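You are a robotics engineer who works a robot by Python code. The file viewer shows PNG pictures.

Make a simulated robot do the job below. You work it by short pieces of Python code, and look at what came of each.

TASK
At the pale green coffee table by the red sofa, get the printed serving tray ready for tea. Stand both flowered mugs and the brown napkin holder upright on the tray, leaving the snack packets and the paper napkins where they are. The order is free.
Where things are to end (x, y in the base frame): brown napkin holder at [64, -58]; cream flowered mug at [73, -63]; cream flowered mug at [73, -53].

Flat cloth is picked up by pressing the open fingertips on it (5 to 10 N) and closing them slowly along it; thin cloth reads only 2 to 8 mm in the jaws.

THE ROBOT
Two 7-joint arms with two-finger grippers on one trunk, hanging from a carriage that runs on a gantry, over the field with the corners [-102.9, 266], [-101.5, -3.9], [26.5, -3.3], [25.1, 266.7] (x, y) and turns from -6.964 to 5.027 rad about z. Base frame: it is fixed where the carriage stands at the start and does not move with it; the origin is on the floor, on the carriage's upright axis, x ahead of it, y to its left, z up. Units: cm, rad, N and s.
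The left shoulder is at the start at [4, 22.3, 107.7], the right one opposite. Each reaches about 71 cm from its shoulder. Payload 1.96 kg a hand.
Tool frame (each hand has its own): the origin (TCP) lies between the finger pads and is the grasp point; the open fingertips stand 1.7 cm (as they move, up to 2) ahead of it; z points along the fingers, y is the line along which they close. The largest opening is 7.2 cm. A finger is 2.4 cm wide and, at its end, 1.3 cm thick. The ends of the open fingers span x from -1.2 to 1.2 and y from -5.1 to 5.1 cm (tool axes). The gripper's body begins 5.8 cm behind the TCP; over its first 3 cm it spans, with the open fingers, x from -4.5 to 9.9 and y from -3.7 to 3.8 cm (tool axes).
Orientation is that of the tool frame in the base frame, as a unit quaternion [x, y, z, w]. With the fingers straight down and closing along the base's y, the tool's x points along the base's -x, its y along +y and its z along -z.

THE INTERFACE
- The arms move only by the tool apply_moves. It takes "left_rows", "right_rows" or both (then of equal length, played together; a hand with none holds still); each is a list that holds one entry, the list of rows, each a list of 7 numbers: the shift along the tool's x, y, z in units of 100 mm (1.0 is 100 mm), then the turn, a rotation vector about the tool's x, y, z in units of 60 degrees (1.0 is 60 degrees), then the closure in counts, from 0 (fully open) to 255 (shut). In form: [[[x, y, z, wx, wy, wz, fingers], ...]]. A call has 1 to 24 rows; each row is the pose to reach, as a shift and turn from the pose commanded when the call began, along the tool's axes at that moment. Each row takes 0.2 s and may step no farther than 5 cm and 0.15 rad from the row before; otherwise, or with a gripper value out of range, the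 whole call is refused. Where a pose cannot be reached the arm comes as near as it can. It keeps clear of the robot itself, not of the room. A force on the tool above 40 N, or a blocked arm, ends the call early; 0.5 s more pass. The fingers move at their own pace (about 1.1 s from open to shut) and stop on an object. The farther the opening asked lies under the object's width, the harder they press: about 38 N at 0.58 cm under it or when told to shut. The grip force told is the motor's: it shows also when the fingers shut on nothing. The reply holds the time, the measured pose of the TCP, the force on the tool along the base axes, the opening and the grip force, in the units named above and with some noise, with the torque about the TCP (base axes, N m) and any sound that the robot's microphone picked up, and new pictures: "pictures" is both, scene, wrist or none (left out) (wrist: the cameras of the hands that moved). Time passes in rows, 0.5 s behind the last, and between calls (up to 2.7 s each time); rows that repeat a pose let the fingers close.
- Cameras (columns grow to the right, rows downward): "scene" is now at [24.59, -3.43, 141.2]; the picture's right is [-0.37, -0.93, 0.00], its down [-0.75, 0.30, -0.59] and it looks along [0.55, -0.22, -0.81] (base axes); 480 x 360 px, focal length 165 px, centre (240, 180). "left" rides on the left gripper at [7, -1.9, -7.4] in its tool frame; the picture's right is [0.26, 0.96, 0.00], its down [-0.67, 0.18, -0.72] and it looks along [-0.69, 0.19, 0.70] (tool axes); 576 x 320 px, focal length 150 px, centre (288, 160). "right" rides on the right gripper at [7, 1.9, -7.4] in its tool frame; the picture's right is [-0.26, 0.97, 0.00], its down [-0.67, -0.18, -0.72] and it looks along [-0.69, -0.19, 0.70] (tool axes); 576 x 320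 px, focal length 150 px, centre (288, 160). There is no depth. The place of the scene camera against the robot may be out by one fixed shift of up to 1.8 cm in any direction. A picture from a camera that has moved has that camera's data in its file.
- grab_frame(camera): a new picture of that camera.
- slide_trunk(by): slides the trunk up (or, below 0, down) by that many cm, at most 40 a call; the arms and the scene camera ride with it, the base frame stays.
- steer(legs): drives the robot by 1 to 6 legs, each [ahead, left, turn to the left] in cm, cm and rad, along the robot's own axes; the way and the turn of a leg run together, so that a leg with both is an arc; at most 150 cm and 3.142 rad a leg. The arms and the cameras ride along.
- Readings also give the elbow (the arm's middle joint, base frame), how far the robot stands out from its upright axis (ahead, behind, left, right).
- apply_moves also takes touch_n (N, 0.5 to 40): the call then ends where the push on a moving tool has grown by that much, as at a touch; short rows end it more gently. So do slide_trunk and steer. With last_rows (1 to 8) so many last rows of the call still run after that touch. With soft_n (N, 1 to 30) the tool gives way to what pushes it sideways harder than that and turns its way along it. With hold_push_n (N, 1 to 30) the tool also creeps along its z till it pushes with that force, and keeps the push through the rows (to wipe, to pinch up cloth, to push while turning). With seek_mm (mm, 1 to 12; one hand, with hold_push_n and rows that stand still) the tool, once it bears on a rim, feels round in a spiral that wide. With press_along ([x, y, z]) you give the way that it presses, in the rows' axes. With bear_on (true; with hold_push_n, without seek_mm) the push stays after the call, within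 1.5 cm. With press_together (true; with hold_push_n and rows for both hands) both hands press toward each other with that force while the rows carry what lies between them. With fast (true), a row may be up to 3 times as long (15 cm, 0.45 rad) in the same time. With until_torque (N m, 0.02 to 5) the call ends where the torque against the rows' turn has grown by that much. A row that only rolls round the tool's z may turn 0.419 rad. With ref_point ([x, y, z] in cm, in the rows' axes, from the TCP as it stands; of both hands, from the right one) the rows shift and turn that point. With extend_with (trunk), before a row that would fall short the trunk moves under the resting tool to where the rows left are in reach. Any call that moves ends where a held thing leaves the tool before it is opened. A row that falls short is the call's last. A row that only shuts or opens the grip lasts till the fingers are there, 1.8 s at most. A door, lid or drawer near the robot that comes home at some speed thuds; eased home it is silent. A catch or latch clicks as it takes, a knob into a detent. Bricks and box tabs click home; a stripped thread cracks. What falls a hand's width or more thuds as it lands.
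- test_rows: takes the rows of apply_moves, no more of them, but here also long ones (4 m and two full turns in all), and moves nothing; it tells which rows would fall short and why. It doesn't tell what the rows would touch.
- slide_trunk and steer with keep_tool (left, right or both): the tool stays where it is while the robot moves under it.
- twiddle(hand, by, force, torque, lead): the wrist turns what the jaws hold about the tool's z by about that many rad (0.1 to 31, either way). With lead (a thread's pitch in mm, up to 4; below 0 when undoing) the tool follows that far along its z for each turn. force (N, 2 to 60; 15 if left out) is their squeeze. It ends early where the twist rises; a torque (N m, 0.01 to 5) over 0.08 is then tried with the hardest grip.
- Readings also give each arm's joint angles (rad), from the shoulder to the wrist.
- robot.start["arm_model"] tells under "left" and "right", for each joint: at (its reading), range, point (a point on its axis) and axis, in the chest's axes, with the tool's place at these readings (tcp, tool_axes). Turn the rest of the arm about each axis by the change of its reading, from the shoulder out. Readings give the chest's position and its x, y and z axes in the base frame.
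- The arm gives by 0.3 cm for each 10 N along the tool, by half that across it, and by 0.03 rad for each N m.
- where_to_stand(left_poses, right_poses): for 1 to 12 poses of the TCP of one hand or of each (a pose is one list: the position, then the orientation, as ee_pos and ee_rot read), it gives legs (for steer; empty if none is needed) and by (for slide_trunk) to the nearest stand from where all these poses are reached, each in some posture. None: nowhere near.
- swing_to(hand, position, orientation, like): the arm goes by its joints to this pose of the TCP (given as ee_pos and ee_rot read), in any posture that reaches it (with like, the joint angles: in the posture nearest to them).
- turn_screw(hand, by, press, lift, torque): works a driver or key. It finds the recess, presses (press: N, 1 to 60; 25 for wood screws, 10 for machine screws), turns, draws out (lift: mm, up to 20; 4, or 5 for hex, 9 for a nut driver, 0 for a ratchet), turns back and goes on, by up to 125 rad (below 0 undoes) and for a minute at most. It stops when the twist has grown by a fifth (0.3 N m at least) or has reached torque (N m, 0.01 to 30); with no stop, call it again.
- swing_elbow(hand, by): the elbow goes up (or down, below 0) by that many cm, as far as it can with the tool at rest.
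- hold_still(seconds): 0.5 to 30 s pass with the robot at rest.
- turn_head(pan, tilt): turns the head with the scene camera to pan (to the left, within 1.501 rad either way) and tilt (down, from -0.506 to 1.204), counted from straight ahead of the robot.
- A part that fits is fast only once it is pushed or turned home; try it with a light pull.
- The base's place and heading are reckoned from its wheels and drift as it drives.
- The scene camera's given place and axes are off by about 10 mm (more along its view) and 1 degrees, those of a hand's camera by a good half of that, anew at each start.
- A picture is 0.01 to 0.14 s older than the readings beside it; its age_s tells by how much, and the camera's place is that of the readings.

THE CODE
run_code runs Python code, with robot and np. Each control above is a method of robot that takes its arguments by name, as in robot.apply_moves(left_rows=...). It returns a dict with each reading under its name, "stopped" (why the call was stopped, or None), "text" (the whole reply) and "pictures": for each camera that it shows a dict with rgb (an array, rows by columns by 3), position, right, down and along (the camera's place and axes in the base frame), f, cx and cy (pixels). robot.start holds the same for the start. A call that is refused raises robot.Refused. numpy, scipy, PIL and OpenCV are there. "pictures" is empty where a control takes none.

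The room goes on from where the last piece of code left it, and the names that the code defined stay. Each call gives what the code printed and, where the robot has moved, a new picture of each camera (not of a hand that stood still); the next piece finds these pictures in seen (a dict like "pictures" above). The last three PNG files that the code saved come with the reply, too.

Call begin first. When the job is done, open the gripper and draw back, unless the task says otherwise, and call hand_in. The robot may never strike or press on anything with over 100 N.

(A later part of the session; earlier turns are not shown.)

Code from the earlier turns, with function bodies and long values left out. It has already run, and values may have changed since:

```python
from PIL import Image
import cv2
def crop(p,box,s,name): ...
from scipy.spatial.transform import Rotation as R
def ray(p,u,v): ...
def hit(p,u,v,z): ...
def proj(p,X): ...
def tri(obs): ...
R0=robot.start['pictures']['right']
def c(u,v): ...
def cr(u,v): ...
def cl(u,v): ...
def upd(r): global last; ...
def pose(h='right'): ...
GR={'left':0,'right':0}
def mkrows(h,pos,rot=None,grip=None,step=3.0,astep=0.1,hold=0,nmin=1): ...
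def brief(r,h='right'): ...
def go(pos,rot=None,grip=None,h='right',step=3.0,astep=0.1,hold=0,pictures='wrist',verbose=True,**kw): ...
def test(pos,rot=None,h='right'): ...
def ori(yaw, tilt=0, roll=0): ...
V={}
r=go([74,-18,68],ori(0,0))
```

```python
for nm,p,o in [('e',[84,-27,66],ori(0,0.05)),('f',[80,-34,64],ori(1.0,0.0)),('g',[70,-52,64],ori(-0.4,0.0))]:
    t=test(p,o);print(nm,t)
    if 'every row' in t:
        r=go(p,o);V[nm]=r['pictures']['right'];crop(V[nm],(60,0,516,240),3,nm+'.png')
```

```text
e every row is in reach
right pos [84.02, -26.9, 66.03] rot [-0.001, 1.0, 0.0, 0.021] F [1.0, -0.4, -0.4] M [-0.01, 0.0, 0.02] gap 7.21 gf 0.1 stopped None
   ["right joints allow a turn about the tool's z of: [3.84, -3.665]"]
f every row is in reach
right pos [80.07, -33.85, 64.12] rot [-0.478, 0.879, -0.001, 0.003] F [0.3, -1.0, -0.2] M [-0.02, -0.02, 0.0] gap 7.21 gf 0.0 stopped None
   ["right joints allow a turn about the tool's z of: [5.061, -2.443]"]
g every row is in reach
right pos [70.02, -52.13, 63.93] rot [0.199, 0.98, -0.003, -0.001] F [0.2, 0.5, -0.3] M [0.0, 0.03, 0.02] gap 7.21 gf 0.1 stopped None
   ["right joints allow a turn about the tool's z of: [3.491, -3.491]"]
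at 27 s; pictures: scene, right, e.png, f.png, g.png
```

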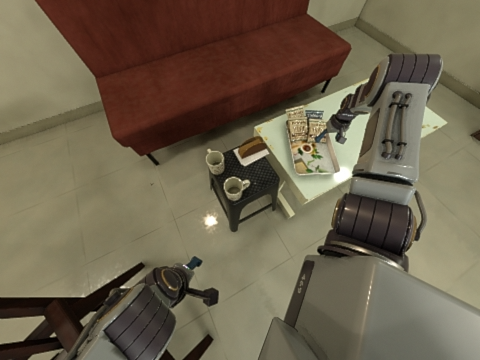

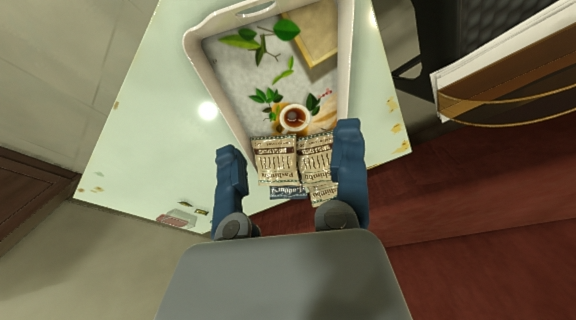

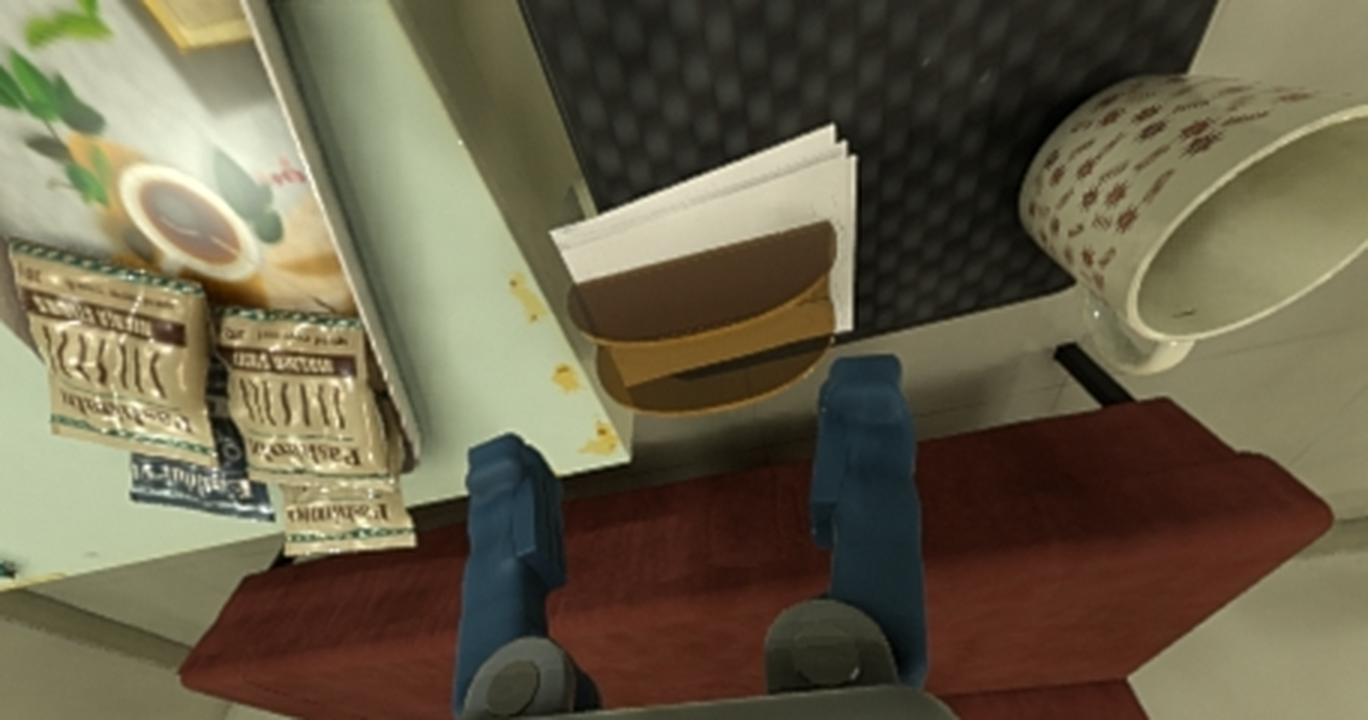

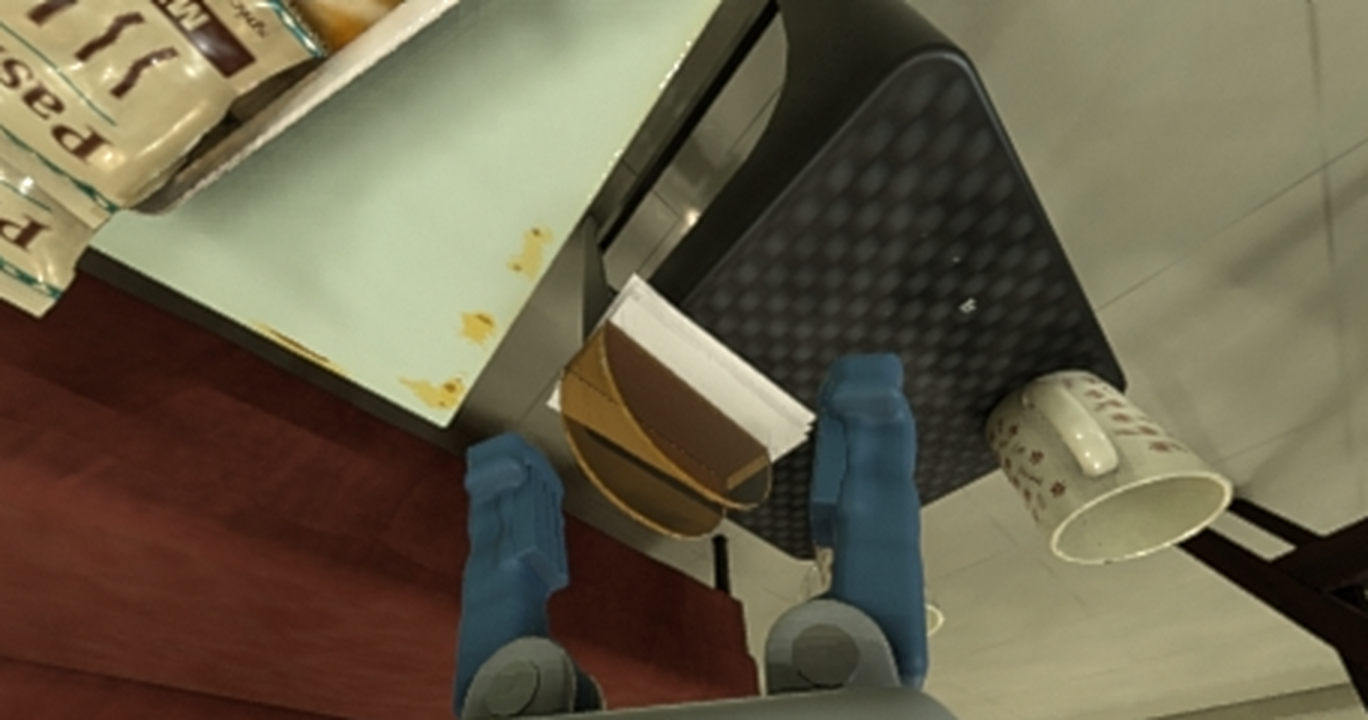

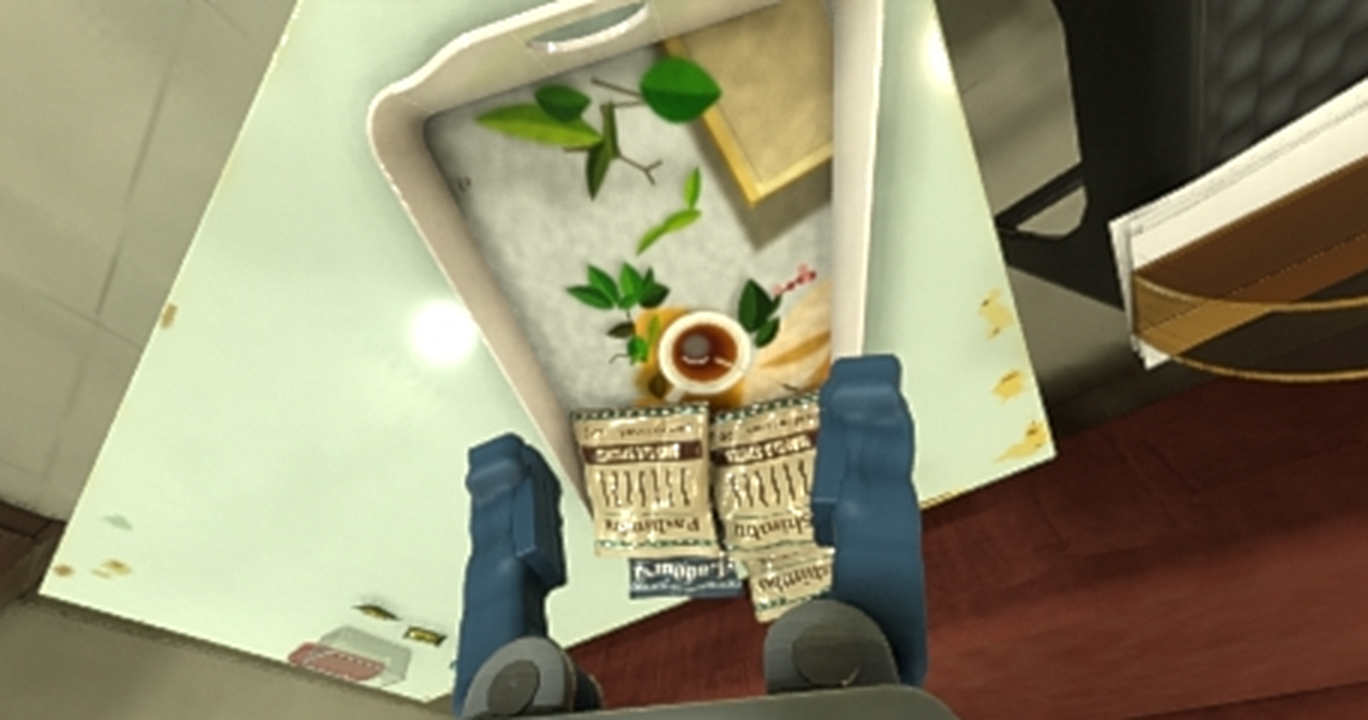

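```python
def k3(u,v): return 60+u/3,v/3
def kd(u,v): return 100+u/3,v/3
def kc(u,v): return 150+u/5,v/5
print('cup',tri([(V['g'],*k3(704,352)),(V['e'],*k3(186,220)),(V['d'],*kd(140,382))]))
print('far corner',tri([(V['g'],*k3(1055,456)),(V['e'],*k3(631,460)),(V['f'],*k3(445,428)),(V['c'],*kc(235,613))]))
print('stain',tri([(V['g'],*k3(1008,385)),(V['e'],*k3(566,377)),(V['f'],*k3(478,326)),(V['c'],*kc(189,470))]))
print('book corner',tri([(V['g'],*k3(752,204)),(V['e'],*k3(182,52)),(V['d'],*kd(153,294))]))
print('book corner ref',tri([(V['a'],200+505/6,40+266/6),(V['b'],170+474/6,70+192/6)]))
print('napkin corner',tri([(V['g'],*k3(1110,222)),(V['e'],*k3(551,232)),(V['f'],*k3(636,274)),(V['c'],*kc(246,327)),(V['d'],*kd(401,399))]))
print('holder near right bottom',tri([(V['g'],*k3(1135,268)),(V['e'],*k3(575,285)),(V['f'],*k3(607,321)),(V['c'],*kc(245,390))]))
print('holder near left bottom',tri([(V['e'],*k3(831,221)),(V['f'],*k3(767,447)),(V['c'],*kc(511,484)),(V['d'],*kd(590,398))]))
def ortho(p,z,xr,yr,s=20):
    xs=np.arange(xr[1],xr[0],-1/s);ys=np.arange(yr[1],yr[0],-1/s)
    X,Y=np.meshgrid(xs,ys,indexing='ij')
    uv=proj(p,np.stack([X,Y,np.full_like(X,z)],-1)).astype(np.float32)
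    im=cv2.remap(p['rgb'],uv[...,0]-0.5,uv[...,1]-0.5,cv2.INTER_CUBIC).copy()
    f=lambda x,y:(int(round((yr[1]-y)*s)),int(round((xr[1]-x)*s)))
    for x in range(int(np.ceil(xr[0]/5)*5),int(xr[1]),5):
        cv2.line(im,f(x,yr[1]),f(x,yr[1]-0.7),(255,0,0),1);cv2.putText(im,str(x),f(x,yr[1]-0.8),0,0.45,(255,0,0),1)
        for y in range(int(np.ceil(yr[0]/5)*5),int(yr[1]),5): cv2.drawMarker(im,f(x,y),(0,0,255),cv2.MARKER_CROSS,7)
    for y in range(int(np.ceil(yr[0]/5)*5),int(yr[1]),5): cv2.putText(im,str(y),f(xr[1]-0.9,y),0,0.45,(255,0,0),1)
    return im,f
im,f=ortho(V['g'],42.3,(52,96),(-78,-36))
for t in [(64,-58),(73,-63),(73,-53)]: cv2.circle(im,f(*t),5,(255,0,255),-1)
for t in [(73,-63),(73,-53)]: cv2.circle(im,f(*t),80,(255,0,255),1)
Image.fromarray(im).save('a.png')
```

```text
cup (array([ 78.36, -57.04,  42.21]), [array([ 0.02, -0.  ]), array([0.28, 0.1 ]), array([-0.2 , -0.04])])
far corner (array([106.65, -38.18,  41.41]), [array([ 0.99, -0.45]), array([0.25, 0.04]), array([-0.46, -1.27]), array([-0.32,  0.56])])
stain (array([ 95.78, -39.98,  41.44]), [array([ 0.96, -0.2 ]), array([0.24, 0.1 ]), array([-0.65, -1.57]), array([0.07, 0.46])])
book corner (array([ 72.59, -49.35,  42.06]), [array([0.15, 0.49]), array([ 0.37, -0.11]), array([-0.41, -0.27])])
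book corner ref (array([ 72.33, -49.38,  42.44]), [array([-0.06, -0.37]), array([0.13, 0.28])])
napkin corner (array([ 84.19, -34.48,  45.04]), [array([ 1.81, -0.17]), array([ 0.85, -0.33]), array([-0.95, -1.7 ]), array([-0.51,  0.19]), array([ 0.26, -0.3 ])])
holder near right bottom (array([ 87.05, -34.2 ,  46.07]), [array([1.12, 0.59]), array([0.62, 0.02]), array([-0.24, -1.62]), array([0.04, 0.11])])
holder near left bottom (array([ 87.35, -19.38,  46.34]), [array([-0.92, -0.07]), array([0.17, 0.14]), array([-0.32, -0.03]), array([ 0.83, -0.04])])
at 27 s; pictures: a.png
```

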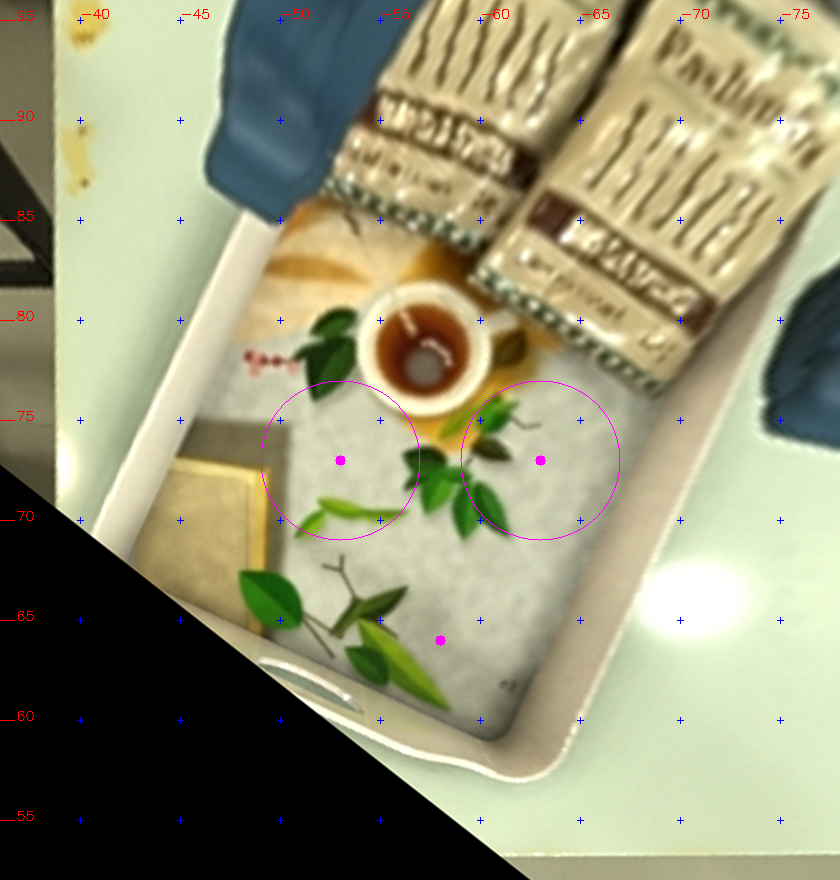

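```python
from scipy.optimize import least_squares
OBS={'cup':[('g',*k3(704,352)),('e',*k3(186,220)),('d',*kd(140,382))],
'far':[('g',*k3(1055,456)),('e',*k3(631,460)),('f',*k3(445,428)),('c',*kc(235,613))],
'stain':[('g',*k3(1008,385)),('e',*k3(566,377)),('f',*k3(478,326)),('c',*kc(189,470))],
'book':[('g',*k3(752,204)),('e',*k3(182,52)),('d',*kd(153,294))],
'nap':[('g',*k3(1110,222)),('e',*k3(551,232)),('f',*k3(636,274)),('c',*kc(246,327)),('d',*kd(401,399))],
'hr':[('g',*k3(1135,268)),('e',*k3(575,285)),('f',*k3(607,321)),('c',*kc(245,390))],
'hl':[('e',*k3(831,221)),('f',*k3(767,447)),('c',*kc(511,484)),('d',*kd(590,398))],
'speck':[('f',*k3(967,305)),('c',*kc(577,181)),('d',*kd(540,173))],
'speck2':[('f',*k3(956,259)),('c',*kc(512,132)),('d',*kd(482,176))],
'nap2':[('e',*k3(833,124)),('c',*kc(534,410)),('d',*kd(584,346))],
'nap3':[('e',*k3(853,329)),('c',*kc(517,588)),('d',*kd(624,458))],
}
def corr(p,q):
    M=np.stack([p['right'],p['down'],p['along']],1)
    M2=M@R.from_rotvec(q[:3]).as_matrix()
    o=dict(p);o['right'],o['down'],o['along']=M2.T;o['position']=np.array(p['position'])+M@q[3:6];return o
names=list(OBS)
X0=np.concatenate([tri([(V[k],u,v) for k,u,v in OBS[n]])[0] for n in names])
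def res(x):
    q=x[:6];out=[q[:3]/0.01,q[3:6]/0.4]
    for i,n in enumerate(names):
        for k,u,v in OBS[n]: out.append((proj(corr(V[k],q),x[6+3*i:9+3*i])-[u,v])/0.4)
    return np.concatenate(out)
s=least_squares(res,np.r_[np.zeros(6),X0]);Q=s.x[:6]
print(Q[:3]*57.3,Q[3:],np.sqrt(np.mean(res(np.r_[np.zeros(6),X0])[6:]**2))*.4,np.sqrt(np.mean(s.fun[6:]**2))*.4)
for i,n in enumerate(names): print(n,s.x[6+3*i:9+3*i])
C={k:corr(V[k],Q) for k in V}
print('ref cup',tri([(C['a'],532/2,207/2),(C['b'],492/2,237/2),(corr(R0,Q),*cr(312,335))]))
print('ref book',tri([(C['a'],200+505/6,40+266/6),(C['b'],170+474/6,70+192/6)]))
def fitcurve(model,x0,pts):
    def rs(x):
        P=model(x);o=[]
        for k,uv in pts.items():
            pr=proj(C[k],P)
            for a in uv: o.append(np.min(np.linalg.norm(pr-np.array(a),axis=1)))
        return np.array(o)
    s=least_squares(rs,x0,diff_step=1e-4);return s.x,np.sqrt(np.mean(s.fun**2))
th=np.linspace(0,2*np.pi,3000)
circ=lambda x:np.stack([x[0]+x[3]*np.cos(th),x[1]+x[3]*np.sin(th),np.full_like(th,x[2])],1)
m1=fitcurve(circ,[72.3,-7.6,55.4,4],{'c':[kc(*a) for a in [(729,330),(840,213),(919,305),(812,430),(760,250),(890,385)]],
 'd':[kd(*a) for a in [(729,170),(805,259),(972,60),(925,187),(770,62)]],'f':[k3(*a) for a in [(1054,545),(1100,560),(1228,492),(1190,473),(1110,492)]]})
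m2=fitcurve(circ,[89.5,-6,55.4,4],{'c':[kc(*a) for a in [(652,647),(720,586),(789,645),(720,704)]],
 'd':[kd(*a) for a in [(897,432),(865,402),(810,410),(850,487)]],'e':[k3(*a) for a in [(1131,300),(1180,338),(1300,292),(1200,190),(1330,117)]]})
print(m1,m2)
```

```text
[-0.64 -0.05 -0.04] [ 0.27 -0.49 -0.42] 0.6514578715955858 0.2965374331219521
cup [ 78.12 -56.57  42.52]
far [106.52 -38.    41.62]
stain [ 95.55 -39.79  41.62]
book [ 72.39 -48.93  42.25]
nap [ 83.95 -34.29  45.07]
hr [ 86.74 -33.98  46.17]
hl [ 87.14 -19.07  46.29]
speck [ 72.06 -18.66  45.57]
speck2 [ 71.32 -21.83  45.71]
nap2 [ 82.87 -18.67  46.  ]
nap3 [ 94.05 -17.72  46.57]
ref cup (array([ 78.69, -56.92,  42.23]), [array([0.67, 0.19]), array([ 0.21, -0.09]), array([-0.6 , -0.15])])
ref book (array([ 72.27, -49.14,  42.51]), [array([-0.03, -0.19]), array([0.06, 0.14])])
(array([72.09, -7.08, 55.65,  3.92]), np.float64(0.4288022043405619)) (array([88.23, -5.53, 55.71,  3.93]), np.float64(0.47930451912680855))
at 27 s; pictures: none, as the robot has not moved
```

```python
crop(V['e'],(235,30,355,150),9,'a.png');crop(V['f'],(232,80,342,190),10,'b.png');crop(V['g'],(420,0,576,140),8,'c.png')
```

```text
at 27 s; pictures: a.png, b.png, c.png
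```

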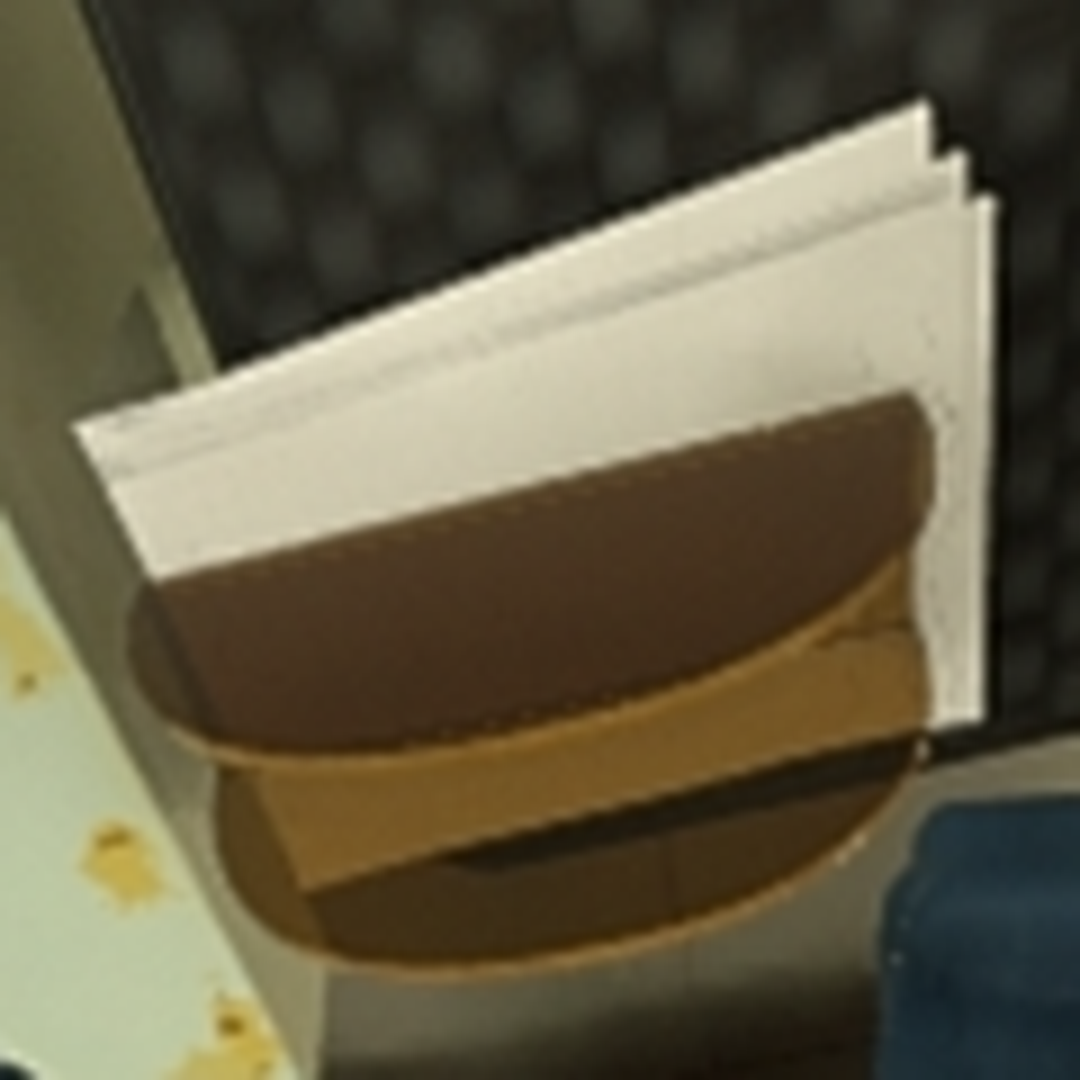

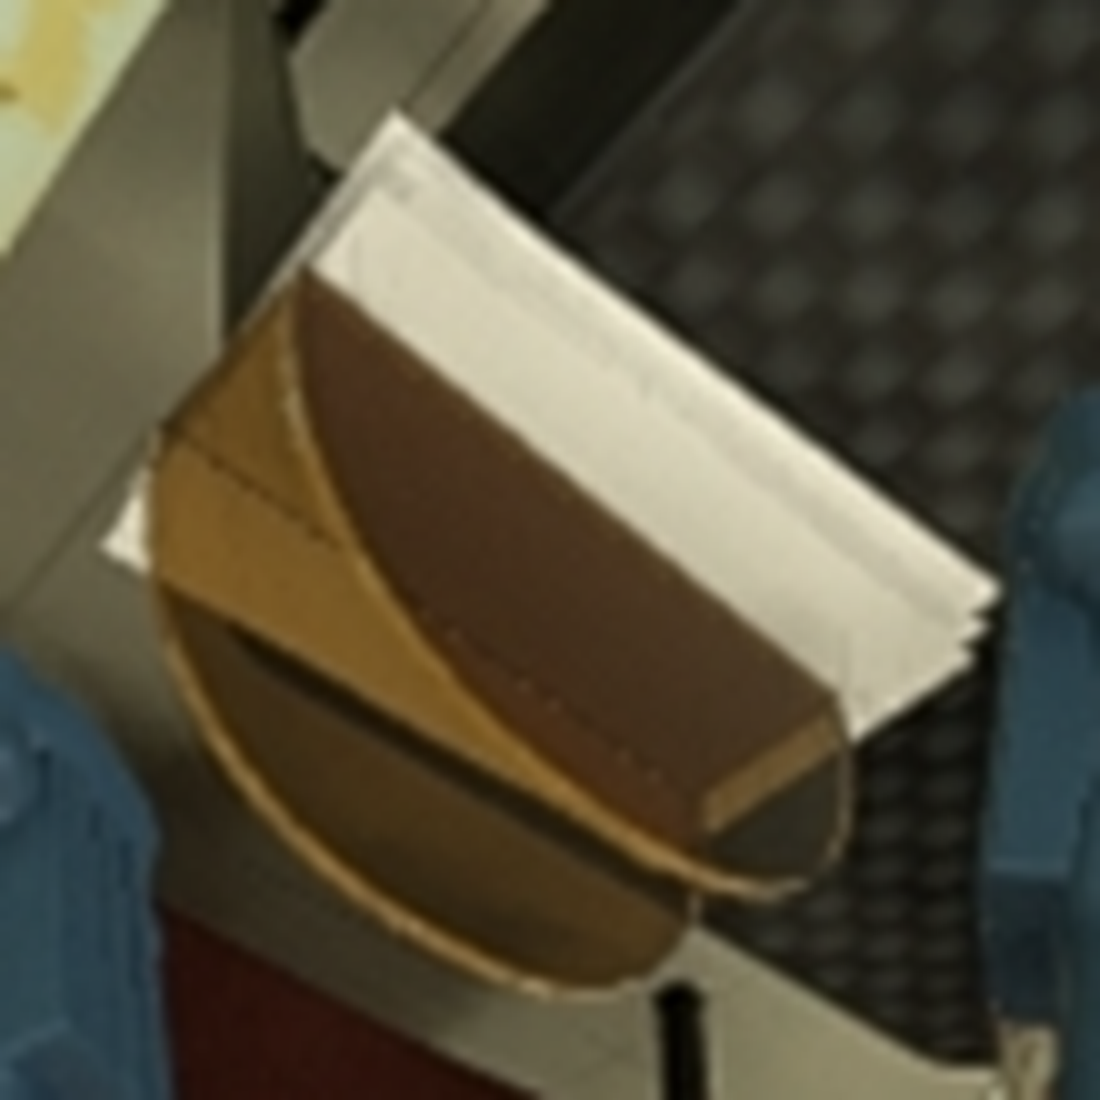

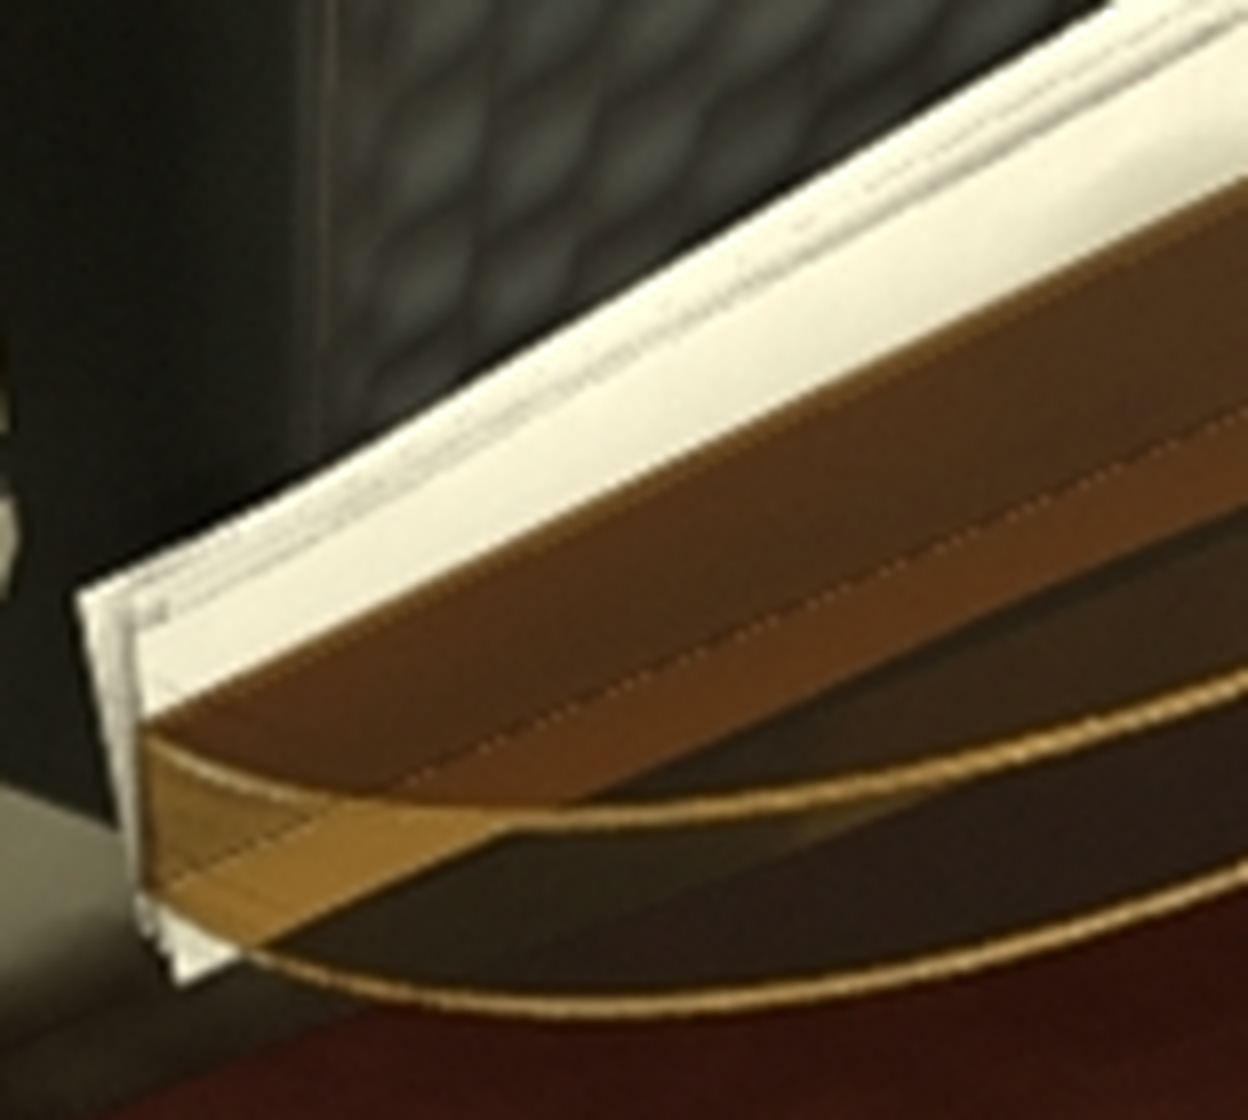

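```python
def he(u,v): return 235+u/9,30+v/9
def hf(u,v): return 232+u/10,80+v/10
def hg(u,v): return 420+u/8,v/8
tt=np.linspace(0,np.pi,1500)
def plate(x,sg):
    cx,cy,z,yaw,a,h,g=x
    P=np.stack([np.full_like(tt,sg*g),a*np.cos(tt),h*np.sin(tt)],1)
    return R.from_euler('z',yaw).apply(P)+[cx,cy,z]
near={'e':[he(*a) for a in [(128,660),(200,745),(350,765),(550,738),(750,665),(880,580),(932,470)]],
'f':[hf(*a) for a in [(288,380),(330,510),(440,670),(600,820),(760,890),(845,790)]],
'g':[hg(*a) for a in [(270,790),(560,820),(900,775),(1200,695)]]}
far={'e':[he(*a) for a in [(215,820),(270,935),(450,975),(650,945),(840,865),(925,745)]],
'f':[hf(*a) for a in [(148,530),(200,720),(370,910),(560,993),(690,920)]],
'g':[hg(*a) for a in [(330,980),(600,1010),(900,975),(1200,885)]]}
cor=[(-1,-1,'e',he(155,582)),(-1,1,'e',he(912,392)),(-1,-1,'f',hf(303,268)),(-1,1,'f',hf(833,695)),(-1,-1,'g',hg(140,722)),(1,-1,'g',hg(145,895)),(1,-1,'f',hf(162,425)),(1,1,'e',he(912,625))]
def rs(x):
    o=[]
    for sg,pts in ((-1,near),(1,far)):
        P=plate(x,sg)
        for k,uv in pts.items():
            pr=proj(C[k],P)
            for a in uv:o.append(np.min(np.linalg.norm(pr-np.array(a),axis=1)))
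    for sg,e,k,uv in cor:
        P=plate(x,sg)[0 if e>0 else -1];o+=list(proj(C[k],P)-uv)
    return np.array(o)
s=least_squares(rs,[89,-26.6,46.2,-0.03,7.4,7,2.2],diff_step=1e-4);H=s.x;print(H,np.sqrt(np.mean(s.fun**2)),H[3])
# tray floor outline
for k in 'g':
    for uv in [(424,125),(432,116),(560,72),(660,42),(780,3),(470,225),(530,345),(560,405),(832,20),(832,200),(832,340)]:
        print(uv,hit(C[k],*k3(*uv),42.3))
print('tray rim near-right corner',tri([(C['g'],*k3(372,112)),(C['a'],200+60/6,40+128/6),(C['b'],170+60/6,70+190/6)]))
print('pack corner R',tri([(C['g'],*k3(570,412)),(C['e'],*k3(9,241)),(C['d'],*kd(14,397))]))
print('pack corner M',tri([(C['g'],*k3(708,402)),(C['e'],*k3(205,288)),(C['d'],*kd(147,425))]))
```

```text
[ 89.29 -26.61  46.29  -0.02   7.69   8.71   2.23] 0.8793010513949369 -0.024867470185059314
(424, 125) [ 58.89 -60.34  42.3 ]
(432, 116) [ 58.95 -59.67  42.3 ]
(560, 72) [ 61.87 -53.25  42.3 ]
(660, 42) [ 64.05 -48.79  42.3 ]
(780, 3) [ 66.39 -43.79  42.3 ]
(470, 225) [ 63.04 -62.63  42.3 ]
(530, 345) [ 70.17 -66.17  42.3 ]
(560, 405) [ 75.01 -68.58  42.3 ]
(832, 20) [ 68.31 -42.2   42.3 ]
(832, 200) [ 74.97 -45.26  42.3 ]
(832, 340) [ 83.06 -48.98  42.3 ]
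tray rim near-right corner (array([ 57.79, -60.8 ,  45.25]), [array([-0.64,  2.76]), array([ 2.05, -1.82]), array([-0.84,  0.52])])
pack corner R (array([ 76.1 , -68.3 ,  42.66]), [array([0.62, 0.89]), array([0.34, 0.28]), array([-0.82, -1.1 ])])
pack corner M (array([ 81.37, -58.55,  43.66]), [array([0.22, 0.59]), array([-0.52, -0.09]), array([ 0.25, -0.51])])
at 27 s; pictures: none, as the robot has not moved
```

```python
d2r=np.pi/180
r=go([72,-35,68],ori(0.8),pictures='none')
r=upd(robot.slide_trunk(by=-12,keep_tool='right'));brief(r);print(r['chest position'],r['left_ee_pos'],r['left_elbow'],r['right_elbow'])
oH=ori(np.pi/2+H[3])
print(test([89.3,-26.6,62],oH));print(test([89.3,-26.6,53.2],oH))
print(test([73,-59.2,50.3],ori(5*d2r)));print(test([85.3,-3,53.7],ori(50*d2r)));print(test([64.8,-54.8,49.3],ori(64.7*d2r)))
r=go([89.3,-26.6,62],oH);V['h']=r['pictures']['right'];C['h']=corr(V['h'],Q);print(r['right_elbow'])
def overlay(p,curves,box,s,name):
    im=np.array(Image.fromarray(p['rgb']).crop(box).resize(((box[2]-box[0])*s,(box[3]-box[1])*s),Image.LANCZOS))
    for P in curves:
        uv=(proj(p,np.atleast_2d(P))-box[:2])*s
        for a in uv[::max(1,len(uv)//60)]:
            if np.all(np.abs(a)<1e4): cv2.circle(im,(int(a[0]),int(a[1])),2,(255,0,255),-1)
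    Image.fromarray(im).save(name)
overlay(C['h'],[plate(H,1),plate(H,-1)],(160,0,440,200),5,'a.png')
```

```text
right pos [71.99, -35.02, 68.03] rot [-0.389, 0.921, -0.002, 0.001] F [1.3, 0.9, 0.5] M [0.0, 0.03, 0.0] gap 7.21 gf 0.1 stopped None
   ["right joints allow a turn about the tool's z of: [4.363, -2.094]"]
right pos [71.95, -35.1, 68.16] rot [-0.389, 0.921, -0.002, 0.001] F [-0.3, -0.6, 0.2] M [0.03, 0.03, 0.01] gap 7.21 gf 0.1 stopped None
[25.76, -2.47, 81.94] [48.45, 17.86, 61.02] [34.72, 30.4, 96.26] [57.11, -20.36, 102.62]
every row is in reach
every row is in reach
right hand would fall short: row 7 (row 7: the arm is stretched; short by 0.7 cm and 0.017 rad; another posture of the arm reaches the last pose; with extend_with the robot looks for a place from which the rows are in reach)
every row is in reach
every row is in reach
right pos [89.05, -26.63, 61.93] rot [-0.699, 0.715, 0.001, 0.001] F [-0.4, 0.1, 0.2] M [-0.01, 0.02, -0.03] gap 7.21 gf 0.0 stopped None
   ["right joints allow a turn about the tool's z of: [5.934, -2.443]"]
[65.9, -21.3, 91.43]
at 35 s; pictures: scene, right, left, a.png
```

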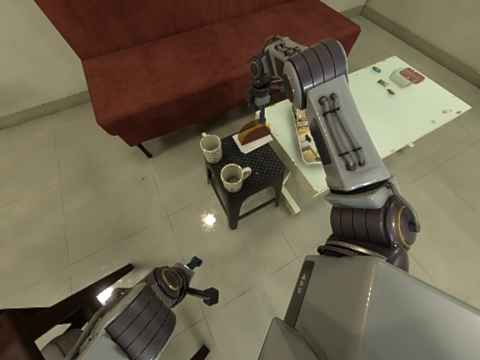

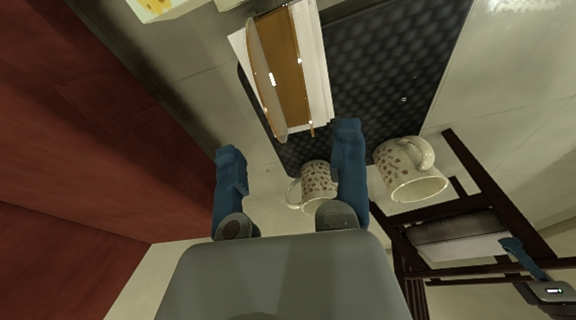

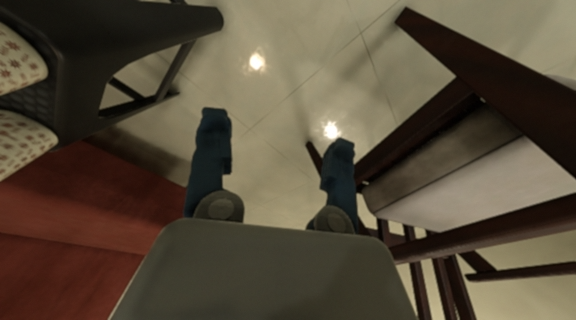

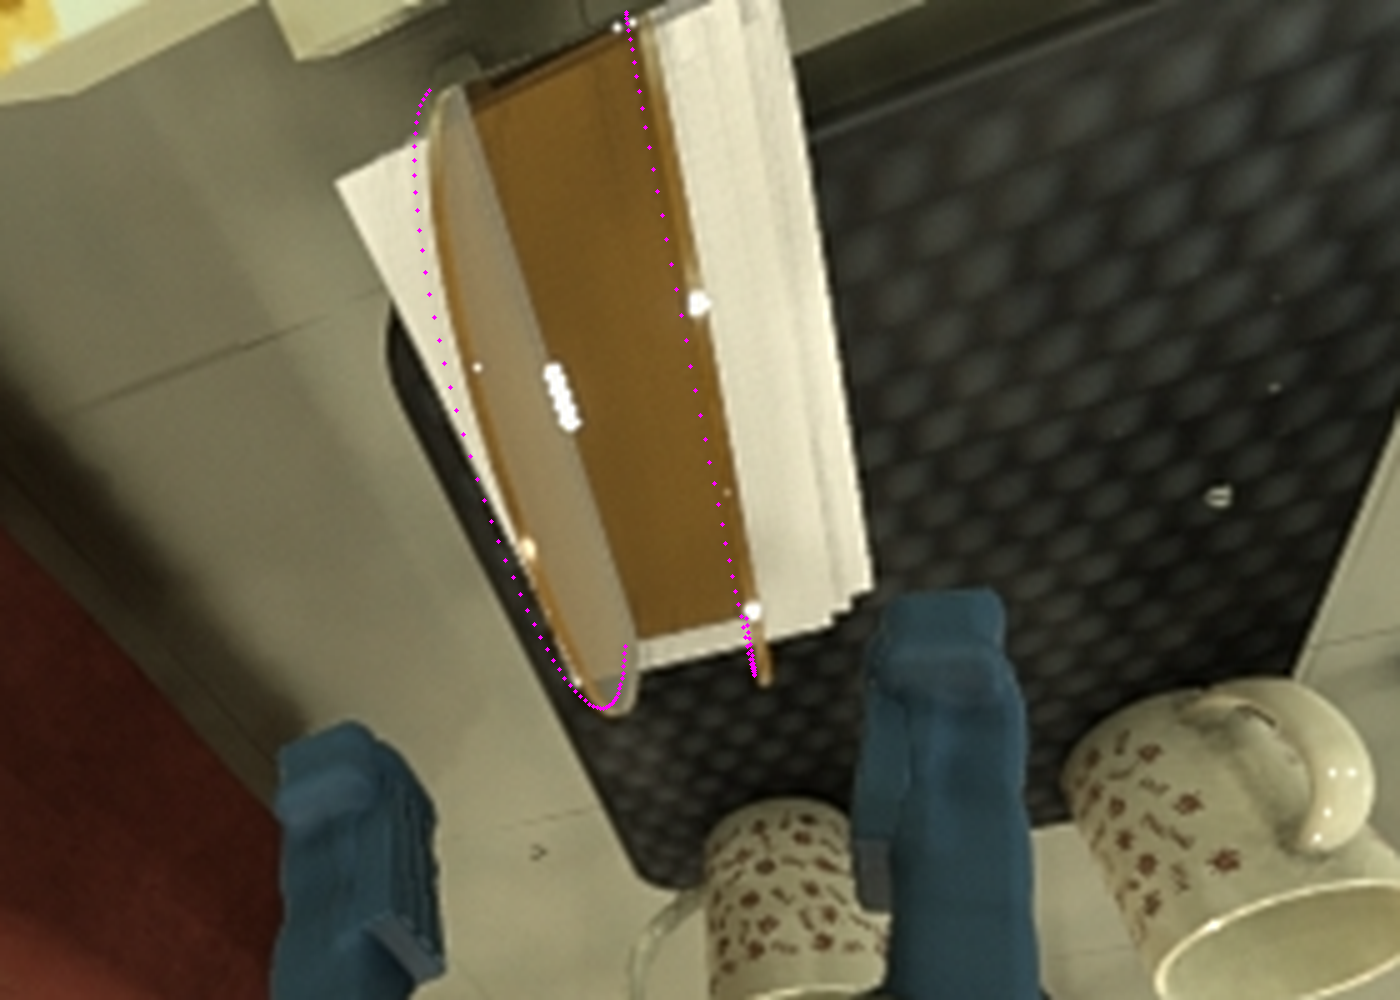

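```python
r=go([88.95,-26.6,57.3],oH,step=1.5,touch_n=4);V['i']=r['pictures']['right'];C['i']=corr(V['i'],Q)
def toolpts(P,h='right'):
    p,rr=pose(h);return p+rr.apply(P)
tips=[[x,y,1.7] for x in(-1.2,0,1.2) for y in (-5.1,-3.6,3.6,5.1)]+[[0,0,0]]
H2=H.copy();H2[0]=88.95
overlay(C['i'],[plate(H2,1),plate(H2,-1),toolpts(tips)],(160,0,440,220),5,'a.png')
```

```text
right pos [89.14, -26.65, 57.43] rot [-0.698, 0.716, 0.001, 0.002] F [-0.4, -0.1, -0.3] M [0.02, -0.03, 0.0] gap 7.21 gf 0.1 stopped None
   ["right joints allow a turn about the tool's z of: [5.934, -2.443]"]
at 37 s; pictures: scene, right, a.png
```

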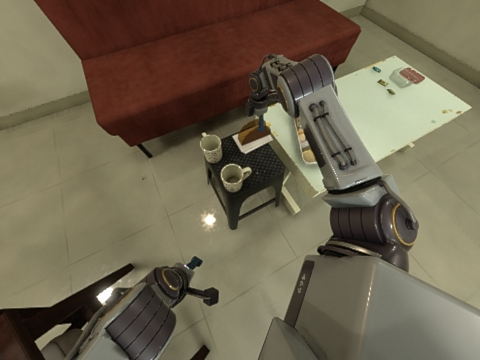

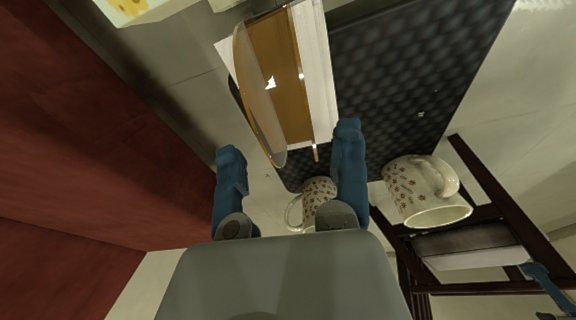

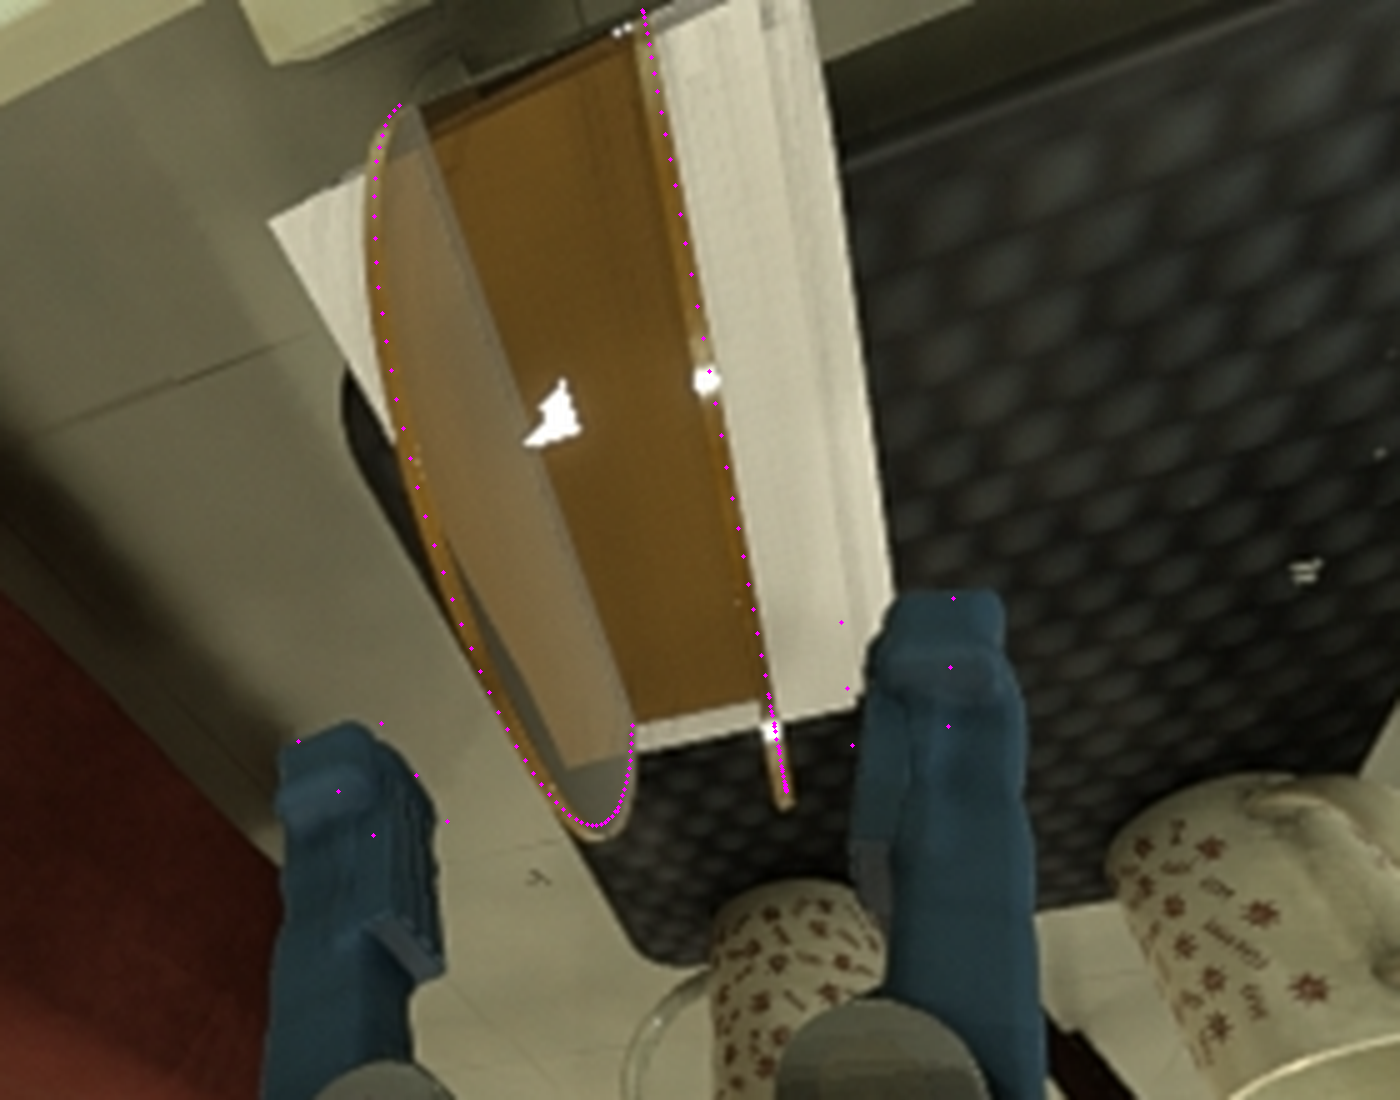

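```python
r=go([88.95,-26.6,53.2],oH,step=1.0,touch_n=3,hold=1)
def grip(c,h='right',n=4,pictures='none'):
    GR[h]=c
    r=upd(robot.apply_moves(**{h+'_rows':[[[0,0,0,0,0,0,c]]*n]},pictures=pictures));brief(r,h);return r
if not r['stopped']:
    r=grip(60,pictures='wrist')
    V['j']=r['pictures']['right'];C['j']=corr(V['j'],Q)
    overlay(C['j'],[plate(H2,1),plate(H2,-1)],(160,0,440,240),4,'a.png')
```

```text
right pos [88.98, -26.43, 53.16] rot [-0.698, 0.716, -0.001, -0.002] F [0.5, 1.1, 1.0] M [0.01, -0.01, 0.03] gap 7.21 gf 0.1 stopped None
   ["right joints allow a turn about the tool's z of: [5.76, -2.443]"]
right pos [88.99, -26.43, 53.16] rot [-0.698, 0.716, -0.001, -0.002] F [0.2, -0.5, 0.9] M [0.01, -0.02, 0.02] gap 5.5 gf 0.1 stopped None
   ["right joints allow a turn about the tool's z of: [5.76, -2.443]"]
at 41 s; pictures: scene, right, a.png
```

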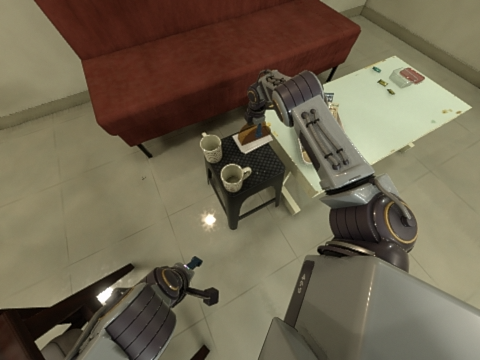

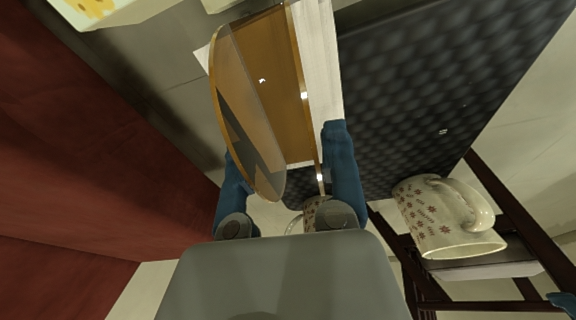

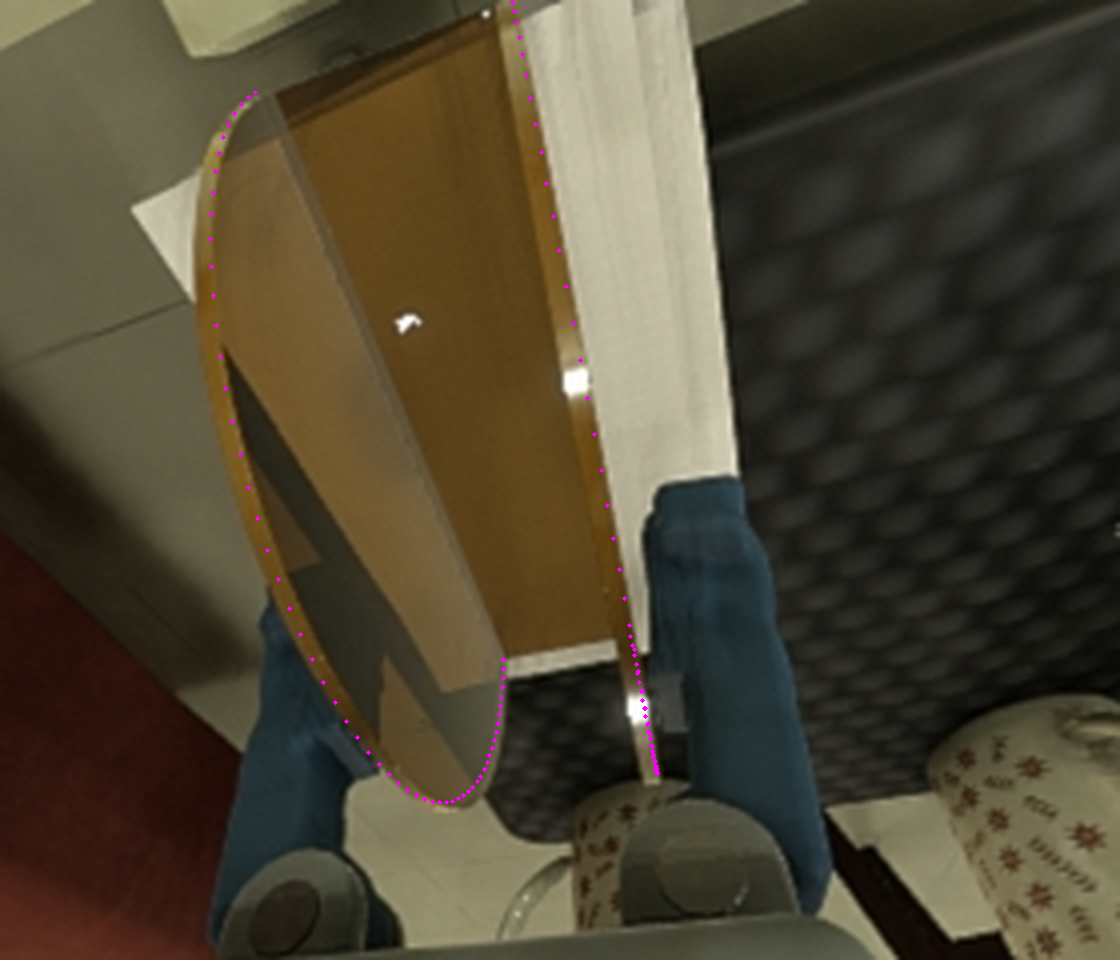

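```python
r=grip(97,pictures='wrist')
```

```text
right pos [88.99, -26.44, 53.16] rot [-0.698, 0.716, -0.001, -0.002] F [-0.1, 0.4, -0.5] M [0.02, 0.02, 0.02] gap 4.92 gf 22.5 stopped None
   ["right joints allow a turn about the tool's z of: [5.76, -2.443]"]
at 42 s; pictures: scene, right
```

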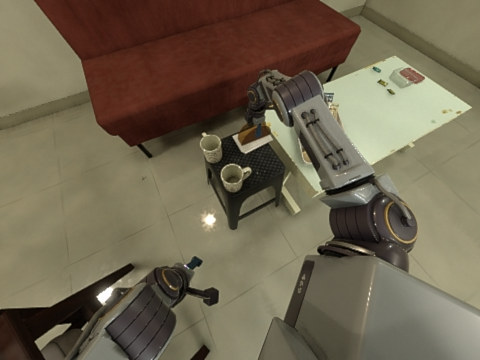

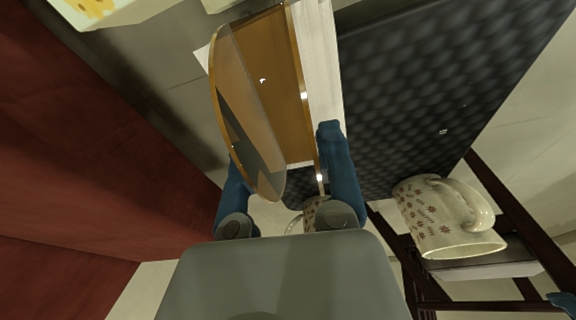

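```python
p,o=pose();gH=(p.copy(),o)
r=go(p+[0,0,2],step=0.4,pictures='none')
r=go(p+[0,0,11],step=1.5,hold=3)
V['k']=r['pictures']['right'];crop(V['k'],(160,0,440,240),4,'a.png')
```

```text
right pos [88.93, -26.34, 55.11] rot [-0.698, 0.716, -0.001, -0.002] F [-0.4, -0.6, -1.6] M [0.0, 0.01, -0.04] gap 4.92 gf 23.2 stopped None
   ["right joints allow a turn about the tool's z of: [5.934, -2.443]"]
right pos [88.93, -26.65, 64.18] rot [-0.698, 0.716, -0.001, -0.002] F [0.0, 0.4, -1.3] M [-0.01, -0.02, -0.01] gap 4.92 gf 23.0 stopped None
   ["right joints allow a turn about the tool's z of: [5.934, -2.443]"]
at 46 s; pictures: scene, right, a.png
```

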